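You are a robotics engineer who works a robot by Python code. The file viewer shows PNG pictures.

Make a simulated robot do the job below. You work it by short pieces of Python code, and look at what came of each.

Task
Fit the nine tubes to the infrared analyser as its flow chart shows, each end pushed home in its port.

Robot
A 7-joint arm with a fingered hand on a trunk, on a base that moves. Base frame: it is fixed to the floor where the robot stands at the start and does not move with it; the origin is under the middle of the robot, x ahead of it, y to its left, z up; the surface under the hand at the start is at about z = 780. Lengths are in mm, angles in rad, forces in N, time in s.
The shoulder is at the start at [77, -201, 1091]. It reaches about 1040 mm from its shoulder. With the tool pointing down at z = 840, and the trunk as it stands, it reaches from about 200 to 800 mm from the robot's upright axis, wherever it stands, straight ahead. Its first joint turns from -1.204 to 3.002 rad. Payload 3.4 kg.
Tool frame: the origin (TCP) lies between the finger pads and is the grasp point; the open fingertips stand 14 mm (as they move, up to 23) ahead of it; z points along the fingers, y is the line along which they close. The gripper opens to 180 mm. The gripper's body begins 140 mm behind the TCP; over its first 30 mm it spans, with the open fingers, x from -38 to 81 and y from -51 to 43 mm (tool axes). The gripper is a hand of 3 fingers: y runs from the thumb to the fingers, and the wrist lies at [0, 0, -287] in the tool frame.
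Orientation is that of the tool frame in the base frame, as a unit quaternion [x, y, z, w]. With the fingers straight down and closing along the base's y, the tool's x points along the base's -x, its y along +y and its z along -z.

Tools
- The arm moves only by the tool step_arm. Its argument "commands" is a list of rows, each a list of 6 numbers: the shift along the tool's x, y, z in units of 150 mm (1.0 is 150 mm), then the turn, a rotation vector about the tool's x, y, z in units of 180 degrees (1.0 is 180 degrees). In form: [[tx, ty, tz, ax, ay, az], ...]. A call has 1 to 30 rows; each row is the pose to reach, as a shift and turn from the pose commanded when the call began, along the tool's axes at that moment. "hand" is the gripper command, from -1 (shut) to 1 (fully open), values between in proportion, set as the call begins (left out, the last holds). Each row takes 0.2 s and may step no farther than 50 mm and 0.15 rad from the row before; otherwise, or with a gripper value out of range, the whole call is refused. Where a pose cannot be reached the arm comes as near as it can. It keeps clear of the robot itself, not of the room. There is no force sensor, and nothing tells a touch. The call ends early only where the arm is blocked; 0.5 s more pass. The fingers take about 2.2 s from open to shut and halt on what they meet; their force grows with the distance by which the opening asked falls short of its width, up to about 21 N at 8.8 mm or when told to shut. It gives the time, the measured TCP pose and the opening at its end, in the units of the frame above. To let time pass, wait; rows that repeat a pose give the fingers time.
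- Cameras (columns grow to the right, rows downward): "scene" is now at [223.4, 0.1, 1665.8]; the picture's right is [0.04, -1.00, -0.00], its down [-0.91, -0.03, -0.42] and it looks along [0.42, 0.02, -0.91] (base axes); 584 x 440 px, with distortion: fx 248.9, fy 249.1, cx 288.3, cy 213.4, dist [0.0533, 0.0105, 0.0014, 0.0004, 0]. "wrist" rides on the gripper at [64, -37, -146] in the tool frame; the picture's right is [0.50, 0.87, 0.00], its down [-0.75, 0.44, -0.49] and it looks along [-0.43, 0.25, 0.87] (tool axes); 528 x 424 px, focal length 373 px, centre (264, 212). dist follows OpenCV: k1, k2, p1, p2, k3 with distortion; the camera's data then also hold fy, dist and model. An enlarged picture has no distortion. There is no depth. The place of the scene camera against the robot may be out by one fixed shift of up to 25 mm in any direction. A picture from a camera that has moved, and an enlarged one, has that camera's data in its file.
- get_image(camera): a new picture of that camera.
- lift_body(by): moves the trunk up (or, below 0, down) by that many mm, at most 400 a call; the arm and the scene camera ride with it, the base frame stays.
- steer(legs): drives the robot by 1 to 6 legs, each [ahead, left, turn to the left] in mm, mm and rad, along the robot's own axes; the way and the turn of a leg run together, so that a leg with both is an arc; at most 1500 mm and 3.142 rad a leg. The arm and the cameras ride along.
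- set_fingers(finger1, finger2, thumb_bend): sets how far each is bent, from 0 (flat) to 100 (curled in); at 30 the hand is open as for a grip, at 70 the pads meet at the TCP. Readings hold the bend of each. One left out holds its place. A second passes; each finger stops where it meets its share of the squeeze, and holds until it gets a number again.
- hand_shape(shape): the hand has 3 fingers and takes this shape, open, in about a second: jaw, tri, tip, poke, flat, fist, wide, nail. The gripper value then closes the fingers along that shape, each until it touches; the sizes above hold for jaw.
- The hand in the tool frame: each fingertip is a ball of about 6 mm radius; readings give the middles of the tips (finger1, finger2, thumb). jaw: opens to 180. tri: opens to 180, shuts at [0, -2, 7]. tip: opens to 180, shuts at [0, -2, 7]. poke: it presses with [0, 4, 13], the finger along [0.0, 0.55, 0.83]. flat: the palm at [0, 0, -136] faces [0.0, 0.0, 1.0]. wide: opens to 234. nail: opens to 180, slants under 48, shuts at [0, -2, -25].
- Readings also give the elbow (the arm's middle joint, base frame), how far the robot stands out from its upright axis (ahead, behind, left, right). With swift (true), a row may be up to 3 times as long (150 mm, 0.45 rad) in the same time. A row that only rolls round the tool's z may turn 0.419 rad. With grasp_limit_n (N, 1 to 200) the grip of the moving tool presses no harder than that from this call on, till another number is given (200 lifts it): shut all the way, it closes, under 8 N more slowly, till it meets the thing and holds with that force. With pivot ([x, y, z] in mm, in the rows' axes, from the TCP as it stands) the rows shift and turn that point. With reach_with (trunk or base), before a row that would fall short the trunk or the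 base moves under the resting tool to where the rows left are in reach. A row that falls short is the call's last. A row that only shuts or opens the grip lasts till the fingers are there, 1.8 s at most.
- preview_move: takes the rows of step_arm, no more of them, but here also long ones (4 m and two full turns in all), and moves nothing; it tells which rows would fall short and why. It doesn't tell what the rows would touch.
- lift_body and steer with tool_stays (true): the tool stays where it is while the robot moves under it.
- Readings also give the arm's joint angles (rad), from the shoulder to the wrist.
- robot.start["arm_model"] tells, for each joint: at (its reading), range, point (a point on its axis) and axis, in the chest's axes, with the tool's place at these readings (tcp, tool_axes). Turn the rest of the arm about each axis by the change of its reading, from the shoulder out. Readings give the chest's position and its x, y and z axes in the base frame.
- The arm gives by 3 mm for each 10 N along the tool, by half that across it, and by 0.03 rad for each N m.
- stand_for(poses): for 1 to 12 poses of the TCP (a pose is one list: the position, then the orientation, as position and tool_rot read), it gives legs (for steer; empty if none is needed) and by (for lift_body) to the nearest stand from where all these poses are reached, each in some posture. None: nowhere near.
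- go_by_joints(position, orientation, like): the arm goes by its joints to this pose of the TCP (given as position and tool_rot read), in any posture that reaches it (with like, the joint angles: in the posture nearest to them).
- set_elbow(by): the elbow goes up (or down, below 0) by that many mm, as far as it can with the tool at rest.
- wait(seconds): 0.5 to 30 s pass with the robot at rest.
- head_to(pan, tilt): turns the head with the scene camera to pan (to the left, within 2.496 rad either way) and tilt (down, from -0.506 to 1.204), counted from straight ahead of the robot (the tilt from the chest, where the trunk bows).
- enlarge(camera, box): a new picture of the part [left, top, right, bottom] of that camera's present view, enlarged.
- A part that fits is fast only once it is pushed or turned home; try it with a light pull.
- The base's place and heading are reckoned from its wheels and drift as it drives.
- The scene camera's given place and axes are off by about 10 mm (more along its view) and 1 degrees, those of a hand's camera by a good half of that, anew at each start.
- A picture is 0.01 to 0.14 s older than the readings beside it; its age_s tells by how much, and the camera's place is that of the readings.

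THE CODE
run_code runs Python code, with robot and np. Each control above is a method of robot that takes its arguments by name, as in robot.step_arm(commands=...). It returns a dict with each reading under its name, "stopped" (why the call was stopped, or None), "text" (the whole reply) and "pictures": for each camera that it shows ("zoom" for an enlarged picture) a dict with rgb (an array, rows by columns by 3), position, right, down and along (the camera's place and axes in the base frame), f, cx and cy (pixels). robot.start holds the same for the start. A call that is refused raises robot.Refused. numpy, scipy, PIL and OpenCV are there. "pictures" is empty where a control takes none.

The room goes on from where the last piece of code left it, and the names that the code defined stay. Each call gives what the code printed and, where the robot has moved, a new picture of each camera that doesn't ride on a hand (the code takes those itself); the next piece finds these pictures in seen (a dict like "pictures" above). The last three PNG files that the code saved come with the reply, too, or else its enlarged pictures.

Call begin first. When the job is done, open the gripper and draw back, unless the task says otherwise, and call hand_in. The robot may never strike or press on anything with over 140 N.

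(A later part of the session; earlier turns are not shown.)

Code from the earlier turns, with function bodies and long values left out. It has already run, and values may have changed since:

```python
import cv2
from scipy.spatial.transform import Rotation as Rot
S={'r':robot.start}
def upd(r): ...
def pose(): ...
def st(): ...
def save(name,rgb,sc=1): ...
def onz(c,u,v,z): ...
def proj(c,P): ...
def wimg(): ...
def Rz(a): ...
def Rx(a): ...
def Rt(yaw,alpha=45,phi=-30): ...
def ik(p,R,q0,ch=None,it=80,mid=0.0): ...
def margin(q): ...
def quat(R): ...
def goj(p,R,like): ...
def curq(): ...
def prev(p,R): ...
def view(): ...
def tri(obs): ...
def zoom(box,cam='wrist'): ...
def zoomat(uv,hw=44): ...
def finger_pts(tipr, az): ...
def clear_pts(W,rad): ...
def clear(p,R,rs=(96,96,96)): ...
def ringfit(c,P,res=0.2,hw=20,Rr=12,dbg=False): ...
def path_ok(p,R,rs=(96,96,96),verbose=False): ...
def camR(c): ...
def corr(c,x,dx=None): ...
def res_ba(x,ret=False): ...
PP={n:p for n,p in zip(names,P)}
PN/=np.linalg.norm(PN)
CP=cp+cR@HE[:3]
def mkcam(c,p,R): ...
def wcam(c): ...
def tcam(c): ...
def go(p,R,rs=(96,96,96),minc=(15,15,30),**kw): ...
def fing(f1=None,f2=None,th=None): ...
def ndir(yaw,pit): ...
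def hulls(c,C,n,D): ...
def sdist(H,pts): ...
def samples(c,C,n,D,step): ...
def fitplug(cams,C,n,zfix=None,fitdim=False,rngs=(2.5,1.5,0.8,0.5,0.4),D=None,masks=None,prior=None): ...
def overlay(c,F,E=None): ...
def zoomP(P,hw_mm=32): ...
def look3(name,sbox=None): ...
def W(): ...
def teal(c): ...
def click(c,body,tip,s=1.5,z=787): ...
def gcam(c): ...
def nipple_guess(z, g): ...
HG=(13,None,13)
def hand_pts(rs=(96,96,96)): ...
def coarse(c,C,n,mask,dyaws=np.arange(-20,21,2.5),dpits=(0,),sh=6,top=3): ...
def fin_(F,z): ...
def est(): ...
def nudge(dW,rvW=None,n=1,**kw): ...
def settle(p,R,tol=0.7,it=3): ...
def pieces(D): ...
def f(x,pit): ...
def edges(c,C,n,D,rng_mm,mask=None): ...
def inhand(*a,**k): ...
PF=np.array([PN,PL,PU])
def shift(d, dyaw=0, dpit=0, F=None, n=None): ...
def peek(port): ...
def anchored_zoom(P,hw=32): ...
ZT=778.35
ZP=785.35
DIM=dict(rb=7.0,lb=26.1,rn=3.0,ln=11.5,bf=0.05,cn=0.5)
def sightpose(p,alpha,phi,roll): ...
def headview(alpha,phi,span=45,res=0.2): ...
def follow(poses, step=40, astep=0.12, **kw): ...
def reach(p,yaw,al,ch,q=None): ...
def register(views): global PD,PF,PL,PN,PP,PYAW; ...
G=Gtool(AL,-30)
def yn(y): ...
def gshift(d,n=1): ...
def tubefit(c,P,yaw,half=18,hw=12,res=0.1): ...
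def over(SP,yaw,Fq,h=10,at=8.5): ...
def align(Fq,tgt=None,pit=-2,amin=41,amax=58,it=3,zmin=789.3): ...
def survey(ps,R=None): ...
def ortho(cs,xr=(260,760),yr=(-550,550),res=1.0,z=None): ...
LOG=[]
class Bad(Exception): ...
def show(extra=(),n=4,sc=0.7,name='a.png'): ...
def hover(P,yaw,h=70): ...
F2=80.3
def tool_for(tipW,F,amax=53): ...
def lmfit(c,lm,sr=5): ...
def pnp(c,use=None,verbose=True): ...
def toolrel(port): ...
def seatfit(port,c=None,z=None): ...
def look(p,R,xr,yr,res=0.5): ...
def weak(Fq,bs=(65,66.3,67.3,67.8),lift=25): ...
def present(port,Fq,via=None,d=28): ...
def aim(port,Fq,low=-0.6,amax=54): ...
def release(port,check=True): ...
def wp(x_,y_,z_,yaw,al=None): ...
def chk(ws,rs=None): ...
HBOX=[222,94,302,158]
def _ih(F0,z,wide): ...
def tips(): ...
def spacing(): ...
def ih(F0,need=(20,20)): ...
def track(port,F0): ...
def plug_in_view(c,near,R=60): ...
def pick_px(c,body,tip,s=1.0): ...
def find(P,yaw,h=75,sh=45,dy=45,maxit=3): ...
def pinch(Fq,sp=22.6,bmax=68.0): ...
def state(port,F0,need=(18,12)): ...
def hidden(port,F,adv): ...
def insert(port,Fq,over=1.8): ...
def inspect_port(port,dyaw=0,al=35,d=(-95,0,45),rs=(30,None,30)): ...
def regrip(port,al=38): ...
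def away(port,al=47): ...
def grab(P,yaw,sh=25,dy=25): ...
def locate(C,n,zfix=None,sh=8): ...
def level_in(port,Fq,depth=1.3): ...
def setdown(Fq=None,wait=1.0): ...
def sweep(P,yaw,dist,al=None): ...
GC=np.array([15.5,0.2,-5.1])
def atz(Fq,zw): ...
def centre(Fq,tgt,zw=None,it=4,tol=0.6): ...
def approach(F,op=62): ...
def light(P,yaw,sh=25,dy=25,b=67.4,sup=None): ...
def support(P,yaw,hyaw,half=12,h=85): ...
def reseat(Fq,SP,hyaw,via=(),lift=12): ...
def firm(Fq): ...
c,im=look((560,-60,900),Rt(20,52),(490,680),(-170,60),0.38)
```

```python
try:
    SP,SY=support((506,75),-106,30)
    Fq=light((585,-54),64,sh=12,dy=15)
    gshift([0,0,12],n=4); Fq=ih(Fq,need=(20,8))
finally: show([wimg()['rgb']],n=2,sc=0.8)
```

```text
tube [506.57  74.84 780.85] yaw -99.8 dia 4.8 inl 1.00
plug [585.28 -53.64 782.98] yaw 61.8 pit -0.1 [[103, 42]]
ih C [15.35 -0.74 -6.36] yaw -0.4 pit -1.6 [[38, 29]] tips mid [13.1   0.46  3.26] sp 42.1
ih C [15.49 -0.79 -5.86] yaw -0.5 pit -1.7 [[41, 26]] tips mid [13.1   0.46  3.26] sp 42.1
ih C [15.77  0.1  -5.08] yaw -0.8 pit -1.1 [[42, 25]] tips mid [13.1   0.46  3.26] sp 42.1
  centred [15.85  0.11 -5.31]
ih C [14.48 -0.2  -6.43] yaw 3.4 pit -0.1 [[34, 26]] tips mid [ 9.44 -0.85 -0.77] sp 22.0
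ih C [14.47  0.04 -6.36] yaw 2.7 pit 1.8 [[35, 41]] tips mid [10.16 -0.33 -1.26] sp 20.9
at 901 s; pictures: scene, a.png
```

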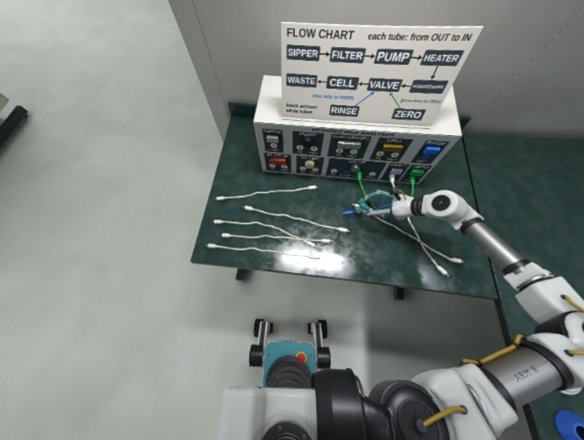

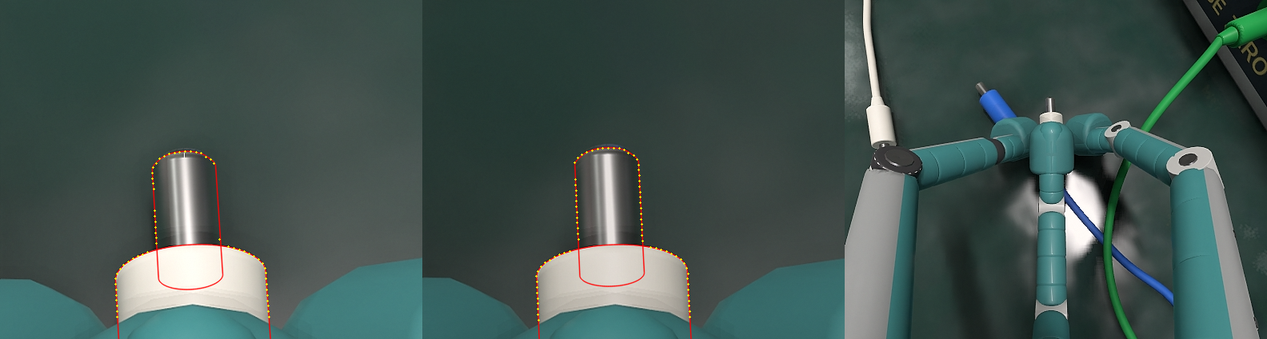

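```python
def facepx(F): return proj(F['z'],F['C']+13.05*F['n'])
def insert(port,Fq,over=2.0,tries=3):
    if abs(Fq['ang'][1])>7 or abs(Fq['ang'][0])>5: raise Bad('angle')
    for tr in range(tries):
        u0=facepx(Fq); face=Fq['rel'][0]-11.55; step=min(2.0,max(0.8,-12.3-face)); hit=False
        for i in range(16):
            if hidden(port,Fq,step): break
            cl=np.clip(-0.35*Fq['rel'][1:]-[0,0.1],-0.4,0.4) if (i and face<-11) else np.zeros(2)
            shift([step,*cl]); F=track(port,Fq)
            if F['inl'][0][0]<18: print('weak track'); face+=step; break
            Fq=F; face=F['face'][0]; slip=(facepx(F)-u0)[1]/13.5
            if slip>0.7 and face<-2.0: hit=True; break
            if face>-0.9: break
            step=1.0 if face<-9.3 else 1.7
        if not hit: break
        o=Fq['p']+Fq['R']@CP; T=Fq['tipW']; T=o+(T-o)*((PP[port]-o)@PN)/((T-o)@PN); off=PF@(T-PP[port]); print('CONTACT at face %.1f, slip %.1f, tip on wall at'%(face,slip),off,'fit',Fq['rel'])
        if face>-9.5: raise Bad('resistance inside')
        shift([-4,0,0],n=3); Fq=state(port,Fq)
        if tr==tries-1: raise Bad('no entry')
        shift([0,-0.7*Fq['rel'][1],np.clip(-0.7*off[2],-2,2)]); Fq=state(port,Fq)
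    if face<-9.5: print('blind entry from',face)
    rem=-face+over; print('remaining',rem); t0=toolrel(port)
    shift([rem,0,0],n=int(np.ceil(rem/1.0))); t1=toolrel(port); LOG.append(zoom(HBOX)['rgb'])
    return Fq
try:
    gshift([0,0,28],n=5); Fq=ih(Fq)
    Fq=present('vout',Fq,via=chk([wp(600,-85,832,30)]))
    if Fq['pit']>12: raise Bad('pitched')
    Fq=aim('vout',Fq,low=-0.3); Fq=insert('vout',Fq); F=release('vout')
finally: show([wimg()['rgb']],n=2,sc=0.8)
```

```text
ih C [14.53  0.04 -6.18] yaw 2.6 pit 4.0 [[35, 45]] tips mid [10.16 -0.33 -1.26] sp 20.9
chk [ 72.48  44.16 157.18  -0.     0.69]
[ 69.08  44.25 152.86   0.     0.56]
ih C [15.42  0.54 -6.03] yaw 11.0 pit 21.4 [[36, 52]] tips mid [10.14 -0.19 -0.87] sp 20.7
   tip rel [-28.75   2.28   7.03] ang [ 7.77 17.4 ] marks 5 [ 0.8  -1.37 -1.28]
Traceback (most recent call last):
  File "code109", line 29, in <module>
    if Fq['pit']>12: raise Bad('pitched')
                     ^^^^^^^^^^^^^^^^^^^^
Bad: pitched
at 910 s; pictures: scene, a.png
```

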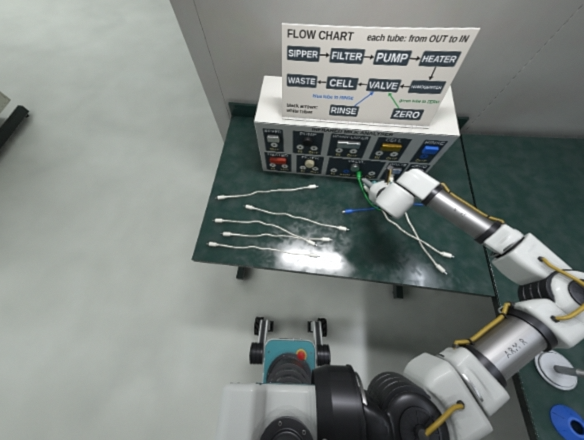

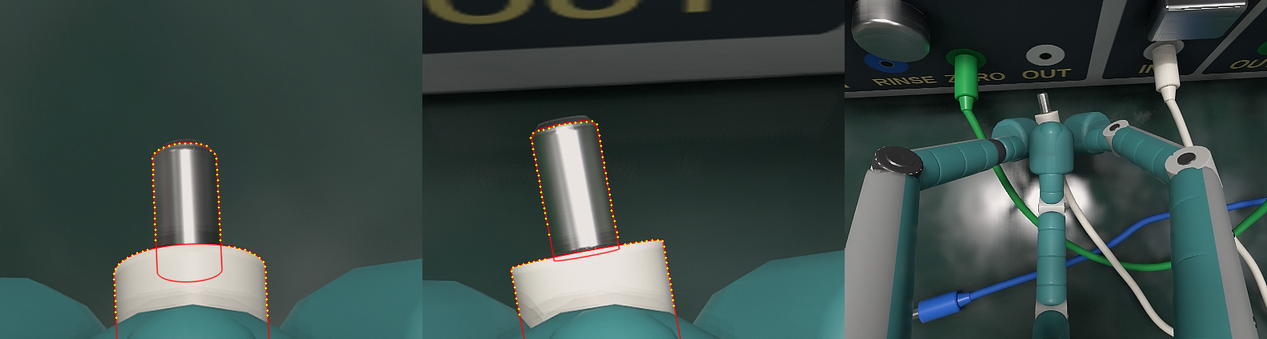

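```python
c=W(); Q=[onz(c,(u-845)/0.8,v/0.8,ZT+2.5) for u,v in((975,295),(1030,280))]; print(Q)
Pm=Q[0]*0.3+Q[1]*0.7; yb=np.degrees(np.arctan2(*(Q[0]-Q[1])[1::-1]))
z=wcam(zoomP(Pm,35)); SP,SY=tubefit(z,Pm,yb,half=9)
save('a.png',np.hstack([cv2.resize(ortho([c],(500,712),(-200,40),0.5,z=ZT+2.5),(480,424)),z['rgb']]))
```

```text
[array([568.23, -41.2 , 780.85]), array([572.98, -80.95, 780.85])]
tube [573.48 -68.79 780.85] yaw 99.8 dia 4.9 inl 1.00
at 910 s; pictures: a.png
```

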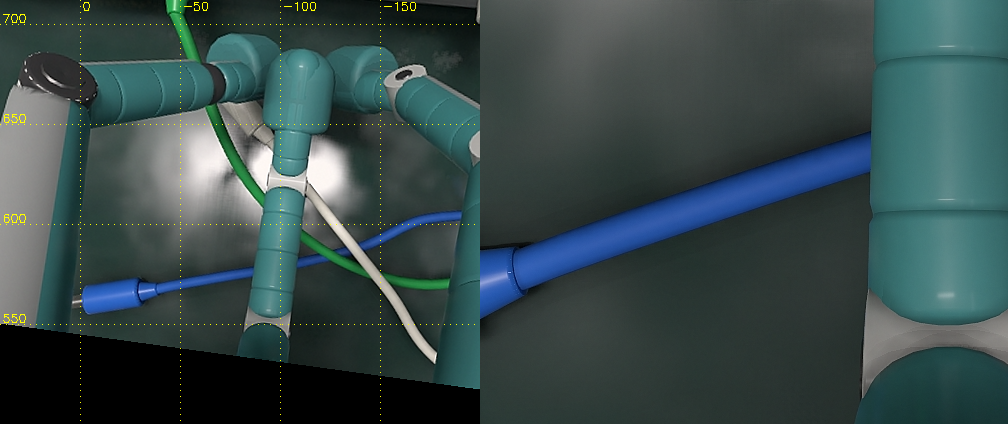

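```python
shift([-30,0,45],n=5); away('vout'); upd(robot.wait(seconds=3))
vs=survey([(560,-110,970),(440,-300,980)])
save('a.png',ortho(vs,(280,740),(-470,100),0.75))
```

```text
at 921 s; pictures: scene, a.png
```

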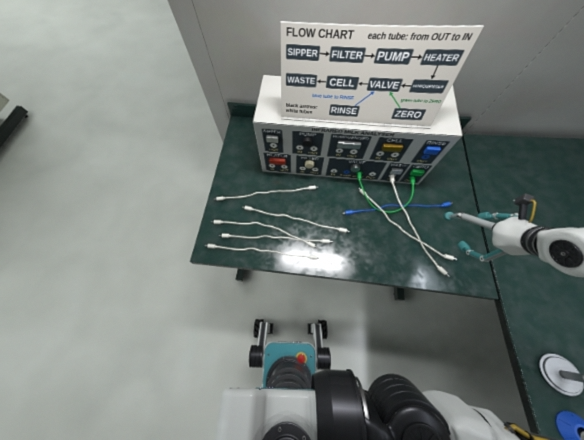

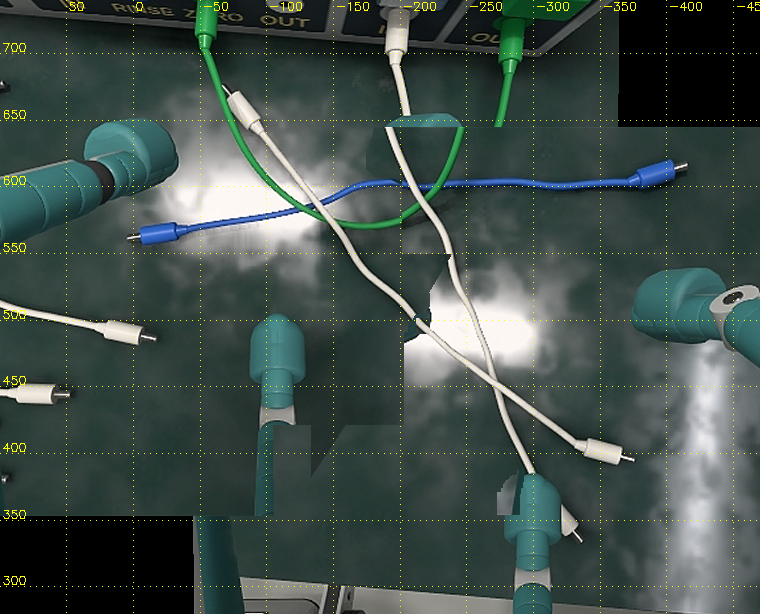

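```python
def rest(Fq,SP,hyaw,via=(),lift=11,back=4.5):
    C=np.array([Fq['C'][0],Fq['C'][1],-5.6]); RG=Rz(hyaw); R=RG@G.T
    pt=C+np.array([1,Fq['n'][1],0])*(-back); p=np.array([SP[0],SP[1],ZT+12])-RG@pt
    pe,Re=est(); follow(chk([(pe+[0,0,lift],Re)]+list(via)+[(p+[0,0,max(lift-5,5)],R)]),step=8,astep=0.06)
    settle(p+[0,0,3],R,tol=0.7,it=2); Fq=ih(Fq,need=(20,8))
    d=p-est()[0]; d[2]-=2; nudge(d); Fq=ih(Fq,need=(20,8)); print('  z',est()[0][2])
    nudge([0,0,789.5-(p[2]-2)],n=3); Fq=ih(dict(C=Fq['C']+[0,0,2],n=Fq['n']),need=(20,8)); print('  z',est()[0][2],'if resting',atz(Fq,ZT+11.5))
    return Fq
try:
    SP,SY=support((408,-290),-158,-100,half=10)
    Fq=light((402,-352),-105,b=67.1)
    Fq=rest(Fq,SP,SY+52)
finally: show([wimg()['rgb']],n=3,sc=0.7)
```

```text
tube [ 407.2  -288.02  780.85] yaw -152.2 dia 5.0 inl 1.00
plug [ 402.61 -350.96  783.27] yaw -105.2 pit -3.6 [[108, 33]]
ih C [15.52  0.37 -6.75] yaw 0.0 pit 0.1 [[32, 41]] tips mid [13.87 -0.12  2.88] sp 41.0
ih C [15.55  0.31 -6.34] yaw 0.1 pit 0.0 [[31, 42]] tips mid [13.87 -0.12  2.88] sp 41.0
ih C [16.06 -0.48 -5.63] yaw 0.1 pit 0.2 [[36, 42]] tips mid [13.87 -0.12  2.88] sp 41.0
  centred [15.65 -0.5  -4.52]
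ih C [14.91 -0.28 -5.53] yaw -1.7 pit 0.2 [[32, 41]] tips mid [ 8.57 -0.28 -0.28] sp 22.3
chk [176.51   6.59 155.05  -0.     0.11]
ih C [14.67 -0.37 -5.78] yaw -3.3 pit 0.8 [[32, 43]] tips mid [ 8.57 -0.28 -0.28] sp 22.3
ih C [14.75 -0.38 -6.27] yaw -3.3 pit 3.6 [[35, 45]] tips mid [ 8.57 -0.28 -0.28] sp 22.3
  z 795.85046687985
ih C [14.68 -0.55 -4.17] yaw -3.5 pit 8.2 [[36, 40]] tips mid [ 8.57 -0.28 -0.28] sp 22.3
  z 791.3008431228159 if resting [13.67 -0.59 -1.42]
at 941 s; pictures: scene, a.png
```

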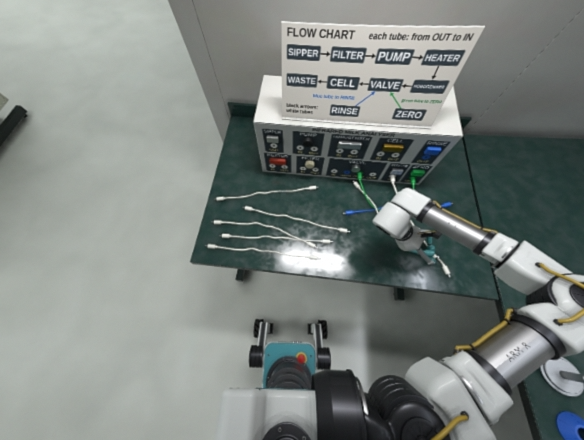

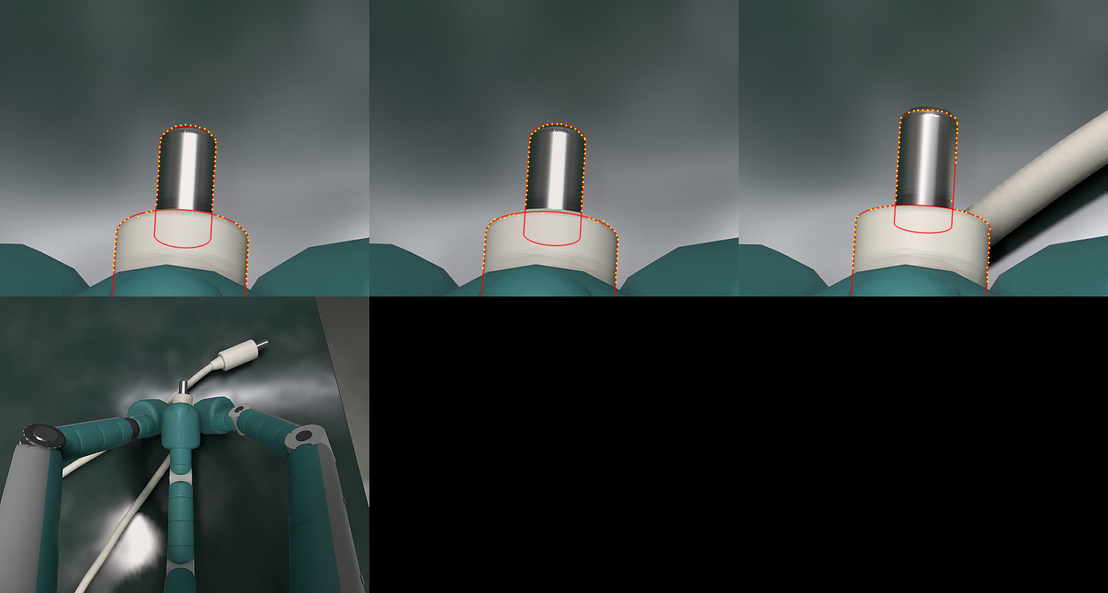

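```python
names='pose est st move go follow chk wp nudge gshift shift settle fing hand Rt yn ndir W wimg zoom zoomP onz proj pnp ortho survey look pick_px save show ih tips spacing atz find locate approach centre light pinch grab support tubefit rest reseat firm tool_for present state aim insert track toolrel release seatfit inspect_port regrip away sweep setdown level_in'.split()
LOG.clear(); Fq=ih(Fq,need=(20,8)); print(est()[0]); c=W(); show([c['rgb']],n=1,sc=1.2)
```

```text
ih C [14.63 -0.43 -5.  ] yaw -2.7 pit 2.9 [[36, 43]] tips mid [ 8.57 -0.28 -0.28] sp 22.3
[ 408.63 -277.26  791.3 ]
at 941 s; pictures: a.png
```

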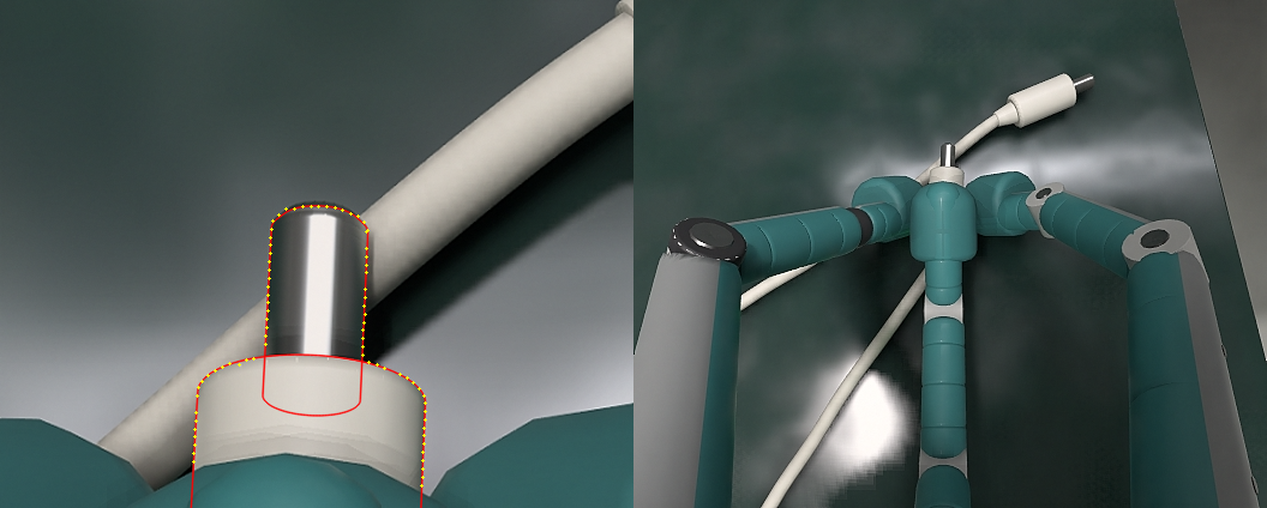

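```python
pe,Re=est(); RG=Re@G
for u,v in [(318,300),(600,65),(130,470)]:
    pass
z=gcam(zoom(HBOX)); zw=wcam(zoom(HBOX))
for u,v in [(318/1.2,305/1.2),(600/1.2,65/1.2),(135/1.2,465/1.2)]:
    P=onz(zw,u,v,ZT+2.5); print(P,RG.T@(P-pe))
print('cam in G',G.T@CP,'HBOX',HBOX,'HG',HG); print(G)
print(DIM)
```

```text
[ 400.8  -313.24  780.85] [ 36.81  -1.38 -10.38]
[ 379.62 -326.75  780.85] [ 53.82 -19.87 -10.38]
[ 414.14 -304.48  780.85] [ 25.85  10.21 -10.38]
cam in G [-47.4   -2.89 164.22] HBOX [222, 94, 302, 158] HG (13, None, 13)
[[ 0.63 -0.5   0.59]
 [-0.37 -0.87 -0.34]
 [ 0.68  0.   -0.73]]
{'rb': 7.0, 'lb': 26.1, 'rn': 3.0, 'ln': 11.5, 'bf': 0.05, 'cn': 0.5}
at 941 s; pictures: 1572_zoom.png, 1573_zoom.png
```

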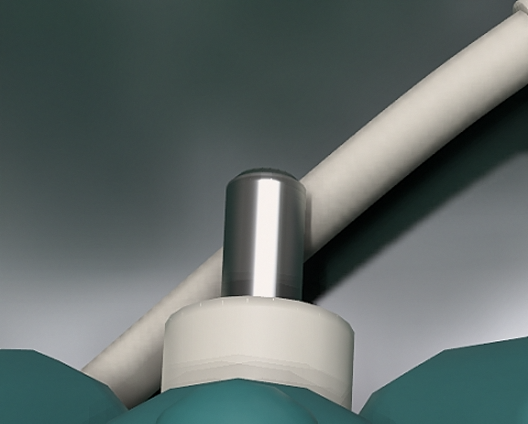

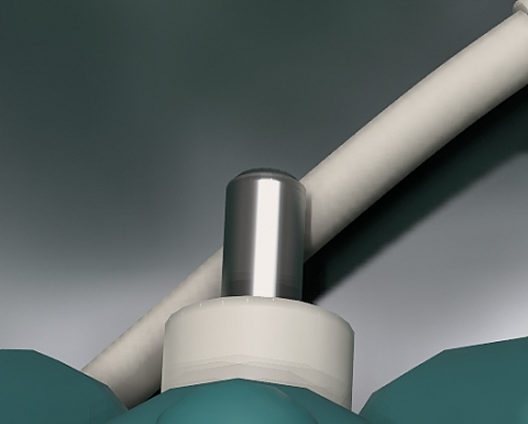

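```python
gshift([0,0,11],n=3); upd(robot.wait(seconds=2)); Fq=ih(Fq,need=(20,8)); c=W(); print(est()[0])
o=ortho([c],(330,490),(-370,-210),0.32,z=ZT+2.5); show([c['rgb'],o],n=1,sc=1.0)
```

```text
ih C [14.64 -0.5  -5.33] yaw -2.9 pit 1.2 [[34, 42]] tips mid [ 8.57 -0.28 -0.28] sp 22.3
[ 409.94 -278.13  801.55]
at 945 s; pictures: scene, a.png
```

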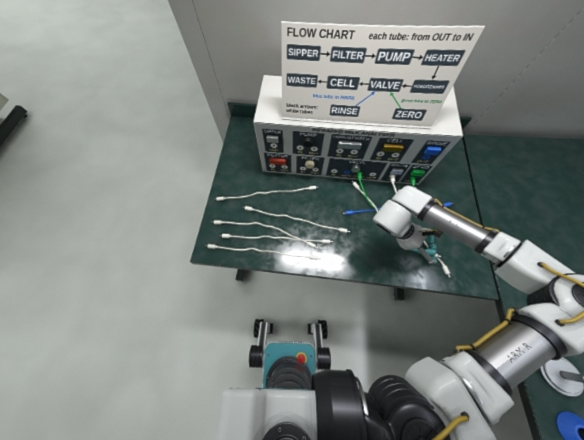

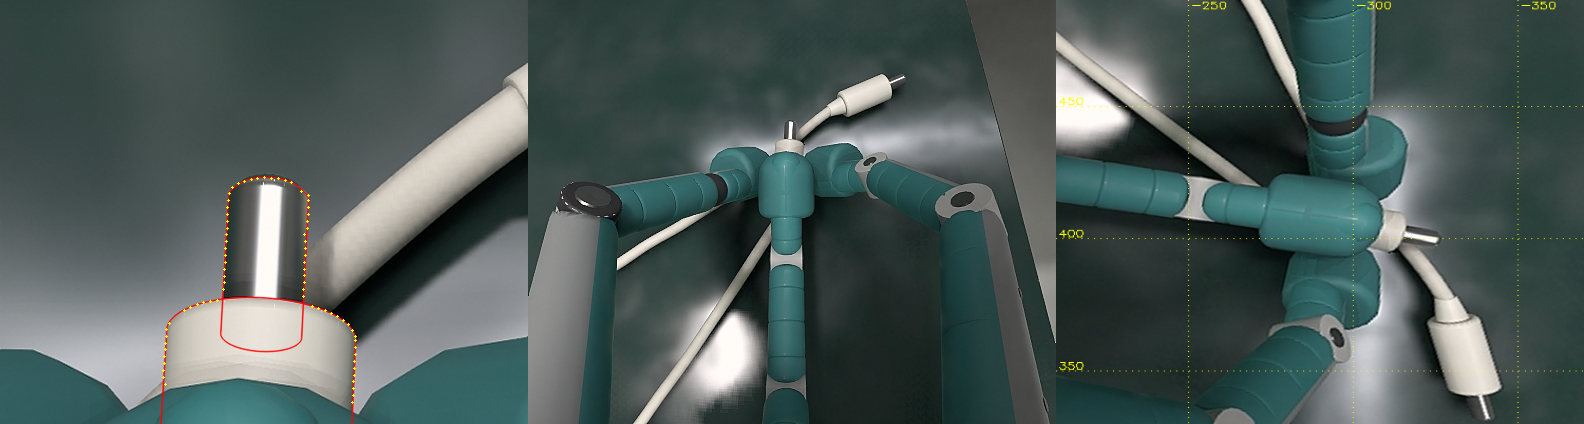

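```python
SP,SY=tubefit(c,[462,-280],-157,half=14); SP=SP+yn(SY)*32; print(SP)
try:
    Fq=reseat(Fq,SP,-102,lift=2)
except Bad as e: print('BAD',e)
c=W(); show([c['rgb']],n=5,sc=0.8)
```

```text
tube [ 462.02 -280.05  780.85] yaw -159.6 dia 5.0 inl 0.79
[ 432.03 -291.21  780.85]
chk [166.39  14.61 156.36  -0.     0.11]
ih C [14.67 -0.48 -5.41] yaw -2.8 pit 1.2 [[34, 43]] tips mid [ 8.57 -0.28 -0.28] sp 22.3
ih C [15.19  2.53 -6.34] yaw 12.5 pit -12.7 [[34, 32]] tips mid [11.06 -0.06  0.61] sp 30.7
ih C [15.38  0.78 -1.28] yaw 12.5 pit -14.0 [[42, 30]] tips mid [11.06 -0.06  0.61] sp 30.7
ih C [16.63  1.34 -1.01] yaw 12.3 pit -16.9 [[40, 24]] tips mid [11.06 -0.06  0.61] sp 30.7
  tcp z 790.6929134517907 plug at rest height [16.28  1.31 -0.1 ]
at 952 s; pictures: scene, a.png
```

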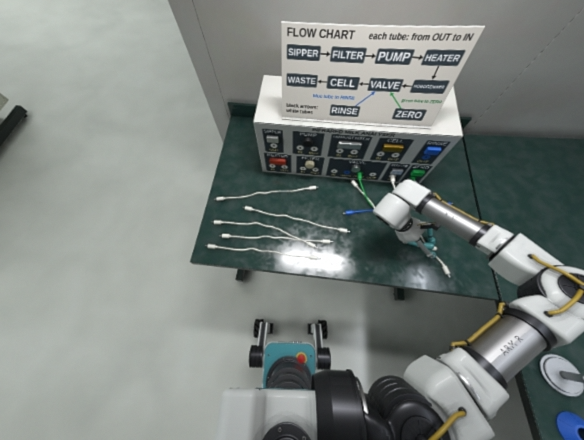

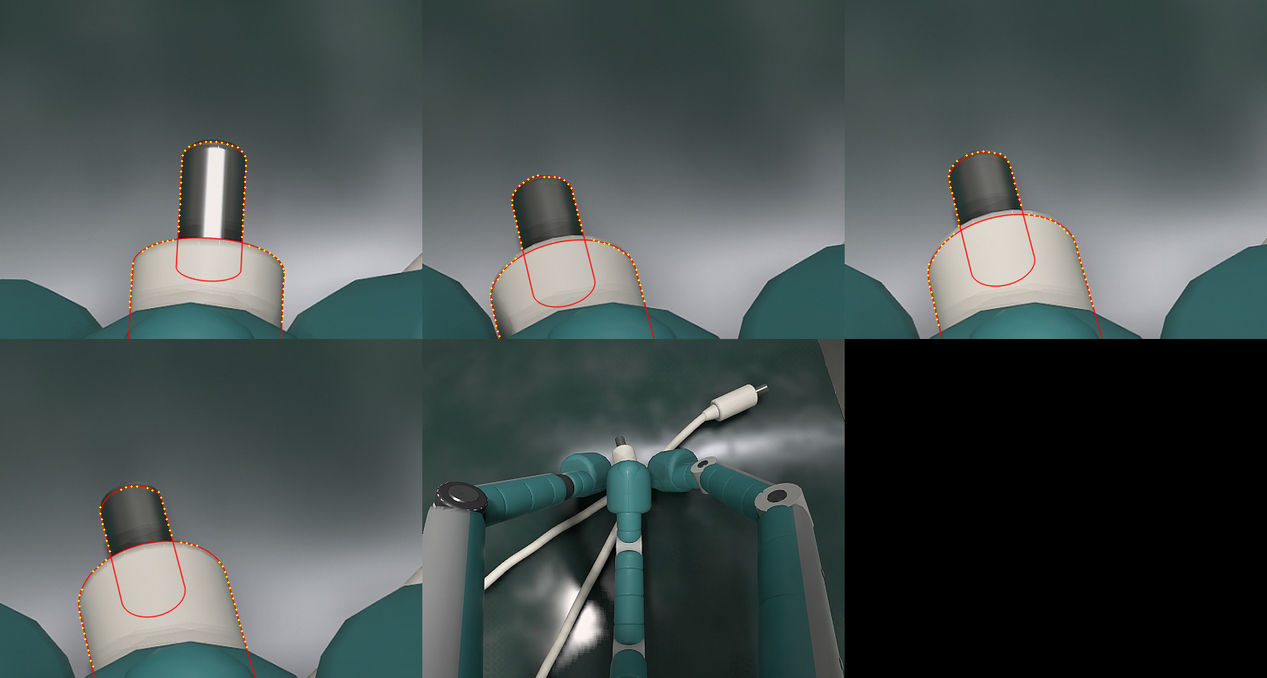

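```python
gshift([0.8,0,0])
try:
    Fq=firm(dict(C=Fq['C']-[0.8,0.5,0],n=Fq['n']))
except Bad as e: print('BAD',e)
c=W(); show([c['rgb']],n=2,sc=0.9)
```

```text
ih C [17.29  0.18 -5.72] yaw -2.7 pit -11.6 [[41, 34]] tips mid [ 9.81  0.82 -1.45] sp 22.2
ih C [15.11  0.31 -4.03] yaw -12.6 pit -12.3 [[32, 32]] tips mid [ 8.88  2.05 -2.11] sp 21.7
at 957 s; pictures: scene, a.png
```

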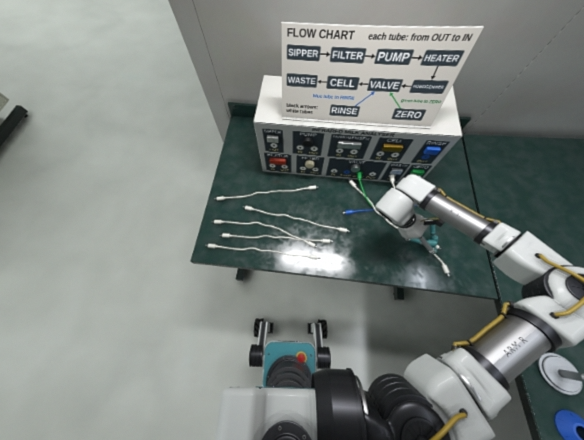

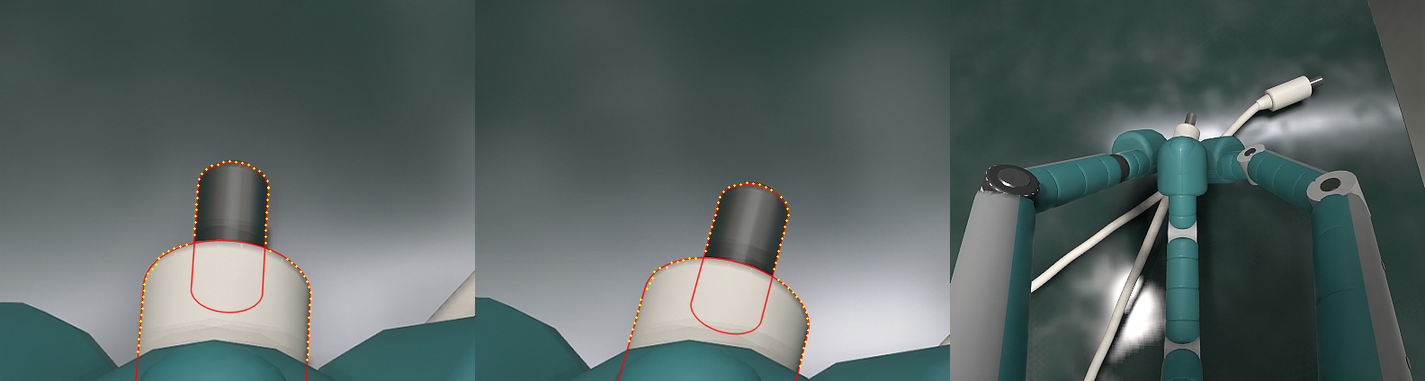

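```python
print(tips(), {k:v for k,v in S['r'].items() if 'fing' in k or 'bend' in k})
upd(robot.wait(seconds=2)); Fq=ih(Fq,need=(20,8)); print(tips())
z=zoom([170,90,350,235]); show([z['rgb']],n=1,sc=1.2)
```

```text
[[ 5.89 -8.35 -2.71]
 [11.87 12.44 -1.51]] {'bend': [69.0, 80.0, 68.0], 'fingertips': [[6.3, 6.0, 6.0], [17.3, -10.2, -14.4], [0.4, -14.6, 9.2]]}
ih C [15.09  0.32 -3.97] yaw -12.6 pit -12.3 [[32, 32]] tips mid [ 8.88  2.05 -2.11] sp 21.7
[[ 5.89 -8.35 -2.71]
 [11.87 12.44 -1.51]]
at 959 s; pictures: scene, a.png
```

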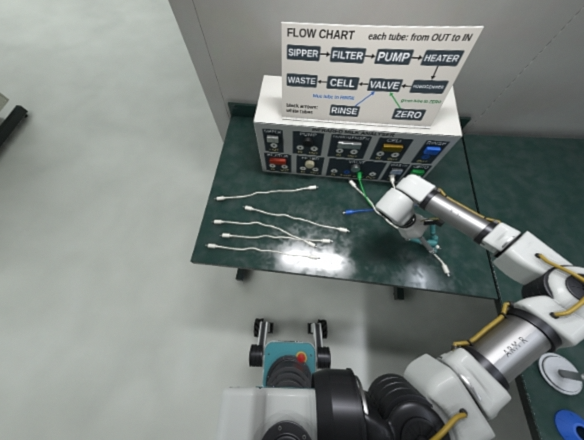

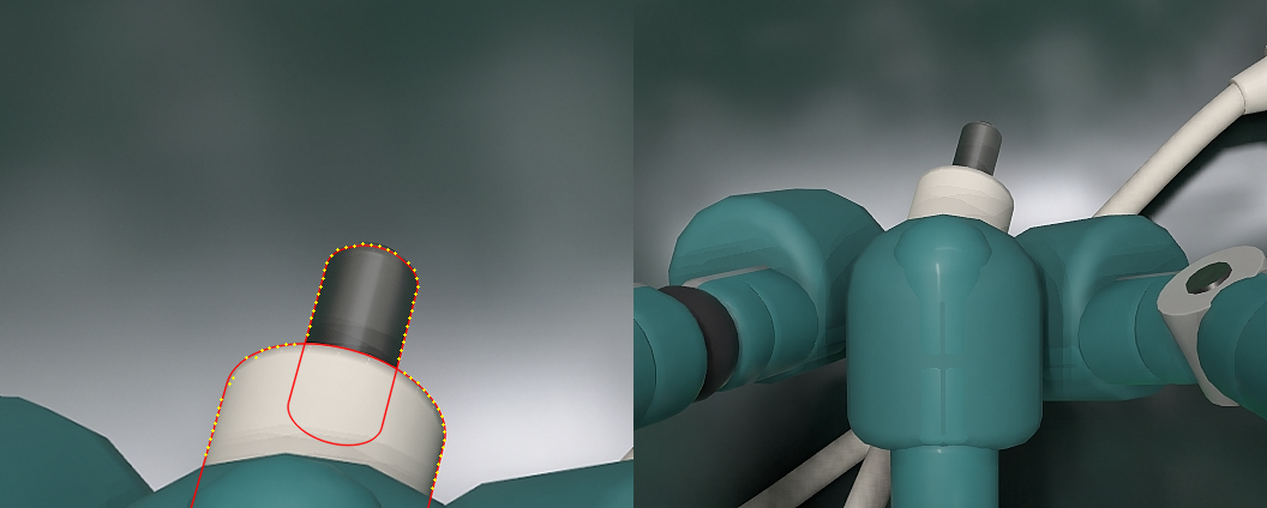

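```python
try:
    follow(chk([wp(425,-295,880,-102,42),wp(415,-290,960,-95,38)]),step=12,astep=0.05); Fq=ih(Fq,need=(20,8))
    follow(chk([wp(400,-275,1040,-80,35)]),step=12,astep=0.05); Fq=ih(Fq,need=(20,8))
except Bad as e: print('BAD',e)
z=zoom([320,140,520,290],'scene'); c=W(); show([c['rgb'],z['rgb']],n=2,sc=0.9); st()
```

```text
chk [168.09  49.01 158.06  -0.     0.02]
ih C [14.81  0.36 -3.72] yaw -14.0 pit -11.3 [[38, 27]] tips mid [ 8.88  2.05 -2.11] sp 21.7
chk [216.29 192.78 242.83  -0.     0.02]
ih C [14.75  0.33 -3.75] yaw -14.5 pit -10.8 [[36, 29]] tips mid [ 8.88  2.05 -2.11] sp 21.7
t 964.3 pos [401.1, -273.4, 1040.6] q [-0.509, 0.727, -0.417, -0.196] w 6.8 J [2.801, 1.012, -2.426, 2.154, -1.864, 2.026, 1.1] elbow [148.9, -313.8, 1290.3]
at 965 s; pictures: scene, a.png
```

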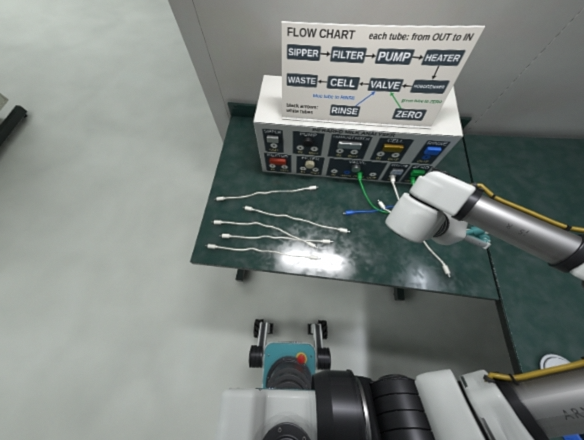

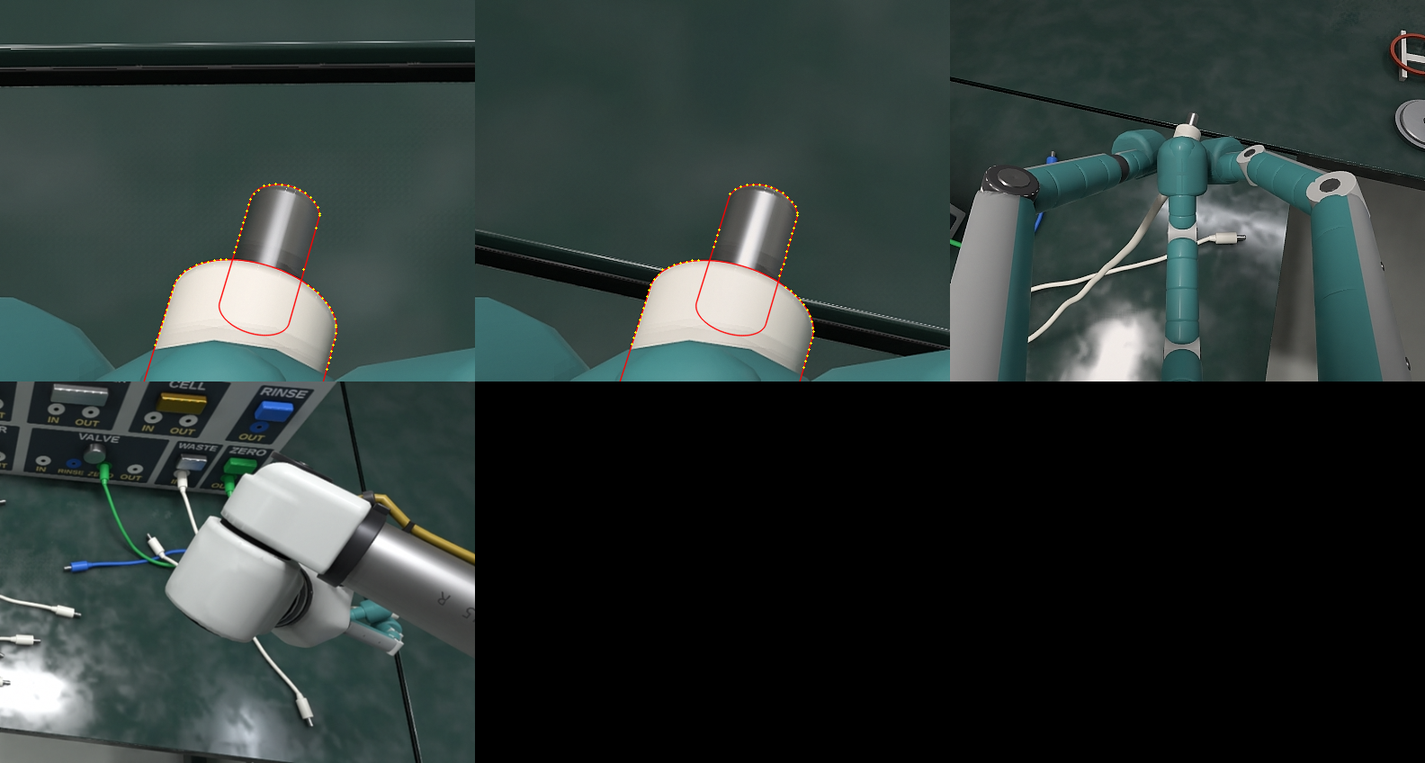

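```python
try:
    follow(chk([wp(390,-255,1100,-55,35),wp(385,-235,1140,-25,35)]),step=10,astep=0.05); Fq=ih(Fq,need=(20,8))
except Bad as e: print('BAD',e)
z=zoom([320,140,520,290],'scene'); c=W(); show([c['rgb'],z['rgb']],n=1,sc=0.9); st()
```

```text
chk [249.99 264.38 285.58 -18.45   0.02]
BAD path
t 964.3 pos [401.1, -273.4, 1040.6] q [-0.509, 0.727, -0.417, -0.196] w 6.8 J [2.801, 1.012, -2.426, 2.154, -1.864, 2.026, 1.1] elbow [148.9, -313.8, 1290.3]
at 965 s; pictures: a.png
```

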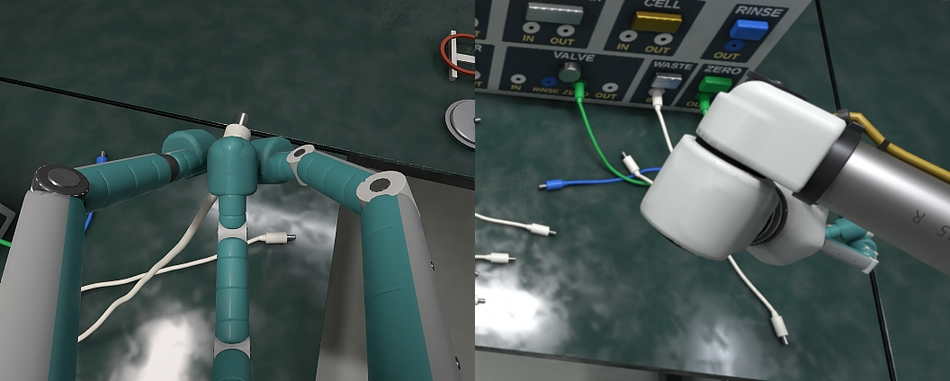

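```python
for ws in ([wp(400,-255,1100,-70,45),wp(395,-240,1150,-60,50),wp(480,-200,1060,-30,45),wp(580,-150,950,5,40),wp(640,-115,860,10,38)],
           [wp(410,-265,1100,-80,42),wp(410,-250,1150,-80,45),wp(500,-200,1070,-40,42),wp(580,-150,960,5,38),wp(640,-115,860,10,38)],
           [wp(390,-265,1100,-90,42),wp(380,-240,1160,-90,45),wp(480,-200,1090,-60,42),wp(580,-150,960,-10,38),wp(640,-115,860,10,38)]):
    try: chk(ws)
    except Bad as e: print(e)
print([ (j['range']) for j in robot.start['arm_model']['joints']] if 'joints' in robot.start['arm_model'] else robot.start['arm_model'])
```

```text
chk [ 39.78  67.57 188.42 -24.29   0.02]
path
chk [ 39.78  67.57 188.42 -18.     0.02]
path
chk [ 39.78  67.57 188.42 -39.19   0.02]
path
{'at': [2.47959, 0.0925, -1.18979, 1.43326, 2.29406, -2.00887, 0.08133], 'range': [[-1.15192, 2.96706], [-0.40143, 2.56563], [-2.56563, 2.56563], [0.03491, 2.51327], [-2.86234, 2.86234], [-2.00713, 2.00713], [-3.00197, 3.00197]], 'point': [[15.8, -124.2, 0.2], [15.7, -199.1, 0.3], [86.1, -209.6, 91.3], [242.4, -204.5, 312.9], [245.1, -108.8, 382.1], [272.4, 114.9, 491.5], [283.3, 114.7, 437.6]], 'axis': [[-0.0003, -1.0, 0.0017], [0.791, -0.0013, -0.6118], [0.6091, -0.0913, 0.7878], [-0.7555, -0.3691, 0.5413], [-0.1555, 0.9037, 0.399], [0.9771, 0.0814, 0.1966], [0.1975, -0.0025, -0.9803]], 'slides': [False, False, False, False, False, False, False], 'tcp': [329.1, 114.1, 209.9], 'tool_axes': [[-0.9803, 0.0, -0.1975], [0.0004, 1.0, -0.0025], [0.1975, -0.0025, -0.9803]]}
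at 965 s; pictures: none, as the robot has not moved
```

```python
print(S['r'].keys()); print(S['r'].get('chest'))
def reach(ws):
    q=curq(); p0,R0=pose(); es=[]
    for p,R in ws:
        rv=Rot.from_matrix(R0.T@R).as_rotvec(); e_=0
        for s in(0.33,0.66,1):
            q,e=ik(p0+(p-p0)*s,R0@Rot.from_rotvec(rv*s).as_matrix(),q,it=35,mid=0.25); e_=max(e_,e)
        es.append((round(e_,1),round(margin(q),2))); p0,R0=p,R
    return es,np.round(q,2)
for x_,y_,z_ in [(400,-250,1140),(430,-300,1140),(470,-230,1080),(520,-200,1030)]:
    for yaw in(-80,-40,0):
        print((x_,y_,z_),yaw,[reach([wp(x_,y_,z_,yaw,al)])[0][0] for al in(30,45,60,75)])
```

```text
dict_keys(['stopped', 'text', 't', 'position', 'tool_rot', 'grip_width', 'shape', 'bend', 'fingertips', 'joint angles', 'elbow', "joints allow a turn about the tool's z of", 'trunk travel left (down, up)', 'robot x, y, heading', 'stands out', 'chest position', 'chest axes', 'head pan, tilt', 'pictures'])
None
(400, -250, 1140) -80 [(np.float64(16.5), np.float64(0.02)), (np.float64(21.3), np.float64(0.02)), (np.float64(19.9), np.float64(0.02)), (np.float64(16.1), np.float64(0.02))]
(400, -250, 1140) -40 [(np.float64(12.9), np.float64(0.02)), (np.float64(7.8), np.float64(0.02)), (np.float64(4.9), np.float64(0.02)), (np.float64(6.9), np.float64(0.02))]
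(400, -250, 1140) 0 [(np.float64(2.8), np.float64(0.3)), (np.float64(1.2), np.float64(0.46)), (np.float64(0.0), np.float64(0.11)), (np.float64(0.0), np.float64(0.02))]
(430, -300, 1140) -80 [(np.float64(6.7), np.float64(0.02)), (np.float64(7.4), np.float64(0.02)), (np.float64(4.3), np.float64(0.02)), (np.float64(0.7), np.float64(0.02))]
(430, -300, 1140) -40 [(np.float64(0.1), np.float64(0.17)), (np.float64(0.0), np.float64(0.04)), (np.float64(0.0), np.float64(0.02)), (np.float64(0.0), np.float64(0.02))]
(430, -300, 1140) 0 [(np.float64(0.0), np.float64(0.45)), (np.float64(0.0), np.float64(0.6)), (np.float64(0.0), np.float64(0.15)), (np.float64(0.0), np.float64(0.02))]
(470, -230, 1080) -80 [(np.float64(0.0), np.float64(0.02)), (np.float64(0.0), np.float64(0.02)), (np.float64(0.0), np.float64(0.02)), (np.float64(0.0), np.float64(0.02))]
(470, -230, 1080) -40 [(np.float64(0.0), np.float64(0.13)), (np.float64(0.0), np.float64(0.12)), (np.float64(0.0), np.float64(0.1)), (np.float64(0.0), np.float64(0.06))]
(470, -230, 1080) 0 [(np.float64(0.0), np.float64(0.29)), (np.float64(0.0), np.float64(0.45)), (np.float64(0.0), np.float64(0.32)), (np.float64(0.0), np.float64(0.12))]
(520, -200, 1030) -80 [(np.float64(0.0), np.float64(0.05)), (np.float64(0.0), np.float64(0.07)), (np.float64(0.0), np.float64(0.1)), (np.float64(0.0), np.float64(0.12))]
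(520, -200, 1030) -40 [(np.float64(0.0), np.float64(0.2)), (np.float64(0.0), np.float64(0.23)), (np.float64(0.0), np.float64(0.23)), (np.float64(0.0), np.float64(0.2))]
(520, -200, 1030) 0 [(np.float64(0.0), np.float64(0.28)), (np.float64(0.0), np.float64(0.45)), (np.float64(0.0), np.float64(0.47)), (np.float64(0.0), np.float64(0.27))]
at 965 s; pictures: none, as the robot has not moved
```

```python
for ws in ([wp(425,-290,1060,-45,38),wp(420,-285,1110,-5,42),wp(390,-260,1190,10,50),wp(370,-235,1195,15,52),wp(480,-190,1120,10,48),wp(580,-150,1000,10,42),wp(640,-115,870,10,38)],
           [wp(425,-290,1060,-45,38),wp(420,-285,1110,-5,42),wp(400,-270,1190,10,45),wp(380,-250,1195,20,48),wp(480,-200,1120,15,45),wp(580,-150,1000,10,42),wp(640,-115,870,10,38)]):
    print(reach(ws))
p0,R0=pose()
def prev(ws):
    p0,R0=pose(); rows=[[float(x) for x in np.r_[R0.T@(p-p0)/150,Rot.from_matrix(R0.T@R).as_rotvec()/np.pi]] for p,R in ws]
    r=robot.preview_move(commands=rows); print(r['text'][:600])
prev(ws)
```

```text
([(np.float64(0.0), np.float64(0.14)), (np.float64(0.0), np.float64(0.44)), (np.float64(0.0), np.float64(0.52)), (np.float64(0.0), np.float64(0.49)), (np.float64(0.0), np.float64(0.56)), (np.float64(0.0), np.float64(0.54)), (np.float64(0.0), np.float64(0.53))], array([-0.62,  2.  ,  0.54,  1.93, -2.18,  0.47, -0.03]))
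([(np.float64(0.0), np.float64(0.14)), (np.float64(0.0), np.float64(0.44)), (np.float64(0.0), np.float64(0.55)), (np.float64(0.0), np.float64(0.52)), (np.float64(0.0), np.float64(0.57)), (np.float64(0.0), np.float64(0.54)), (np.float64(0.0), np.float64(0.53))], array([-0.62,  2.  ,  0.54,  1.93, -2.18,  0.47, -0.03]))
every row is in reach
fingertips at the last pose, as now bent (base frame): [[647.0, -123.0, 869.0], [641.0, -116.0, 896.0], [649.0, -101.0, 871.0]]
at 965 s; pictures: scene
```

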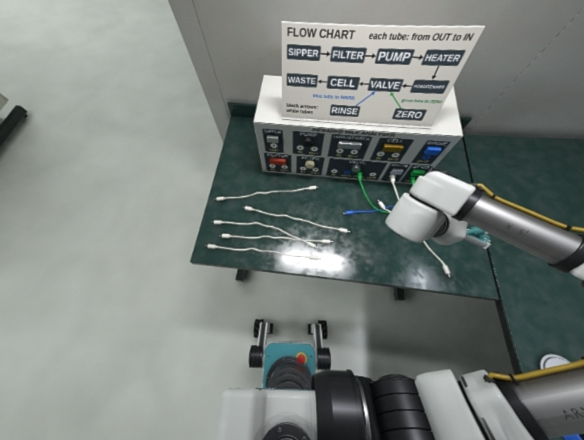

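```python
try:
    follow([wp(425,-290,1060,-45,38),wp(420,-285,1110,-5,42)],step=10,astep=0.05); Fq=ih(Fq,need=(20,8))
    follow([wp(400,-270,1185,10,45)],step=10,astep=0.05); upd(robot.wait(seconds=1)); Fq=ih(Fq,need=(20,8))
except Bad as e: print('BAD',e)
z=zoom([320,140,520,290],'scene'); c=W(); show([c['rgb'],z['rgb']],n=1,sc=0.9); st()
```

```text
ih C [14.66  0.34 -3.58] yaw -15.1 pit -10.7 [[37, 35]] tips mid [ 8.88  2.05 -2.11] sp 21.7
ih C [15.07  0.54 -4.28] yaw -16.6 pit -9.9 [[35, 29]] tips mid [ 8.88  2.05 -2.11] sp 21.7
t 975.1 pos [399.4, -269.6, 1184.5] q [0.91, -0.16, 0.358, -0.132] w 6.7 J [2.552, 1.689, -1.415, 1.845, -1.407, 1.74, -0.988] elbow [11.2, -386.8, 1099.0]
at 976 s; pictures: scene, a.png
```

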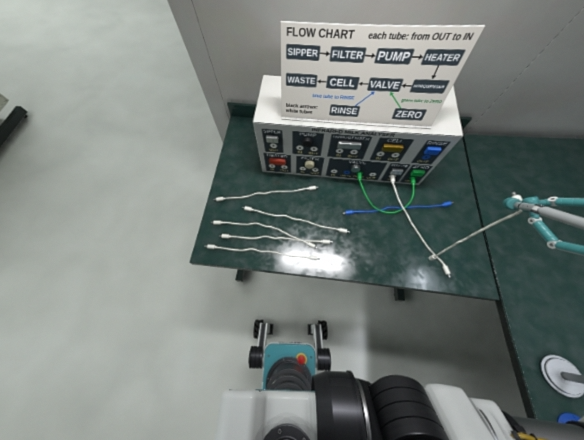

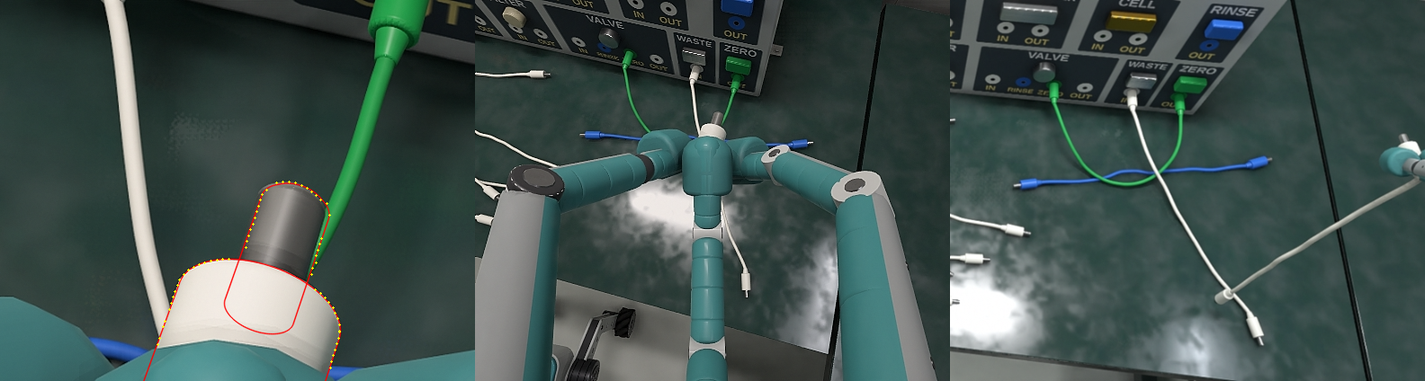

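```python
try:
    follow([wp(398,-265,1197,10,46),wp(378,-228,1197,14,50)],step=6,astep=0.04); upd(robot.wait(seconds=2))
    L0=np.array([368,-228.]); u=np.array([300,112.]); u/=np.linalg.norm(u); ws=[]
    for d_,z_,al in[(25,1183,50),(70,1160,48),(130,1120,46),(200,1050,43),(250,965,40)]:
        ws.append(wp(*(L0+u*d_),z_,12,al))
    follow(ws,step=10,astep=0.05); Fq=ih(Fq,need=(20,8))
except Bad as e: print('BAD',e)
z=zoom([320,140,520,290],'scene'); c=W(); show([c['rgb'],z['rgb']],n=1,sc=0.9); st()
```

```text
ih C [14.65  0.32 -3.38] yaw -15.4 pit -11.7 [[38, 34]] tips mid [ 8.41  2.26 -2.28] sp 21.6
t 989.4 pos [600.7, -140.2, 964.8] q [0.895, -0.141, 0.395, -0.153] w 6.5 J [1.979, 1.475, -1.674, 1.979, -1.803, 0.866, -0.649] elbow [89.4, -379.7, 1126.6]
at 989 s; pictures: scene, a.png
```

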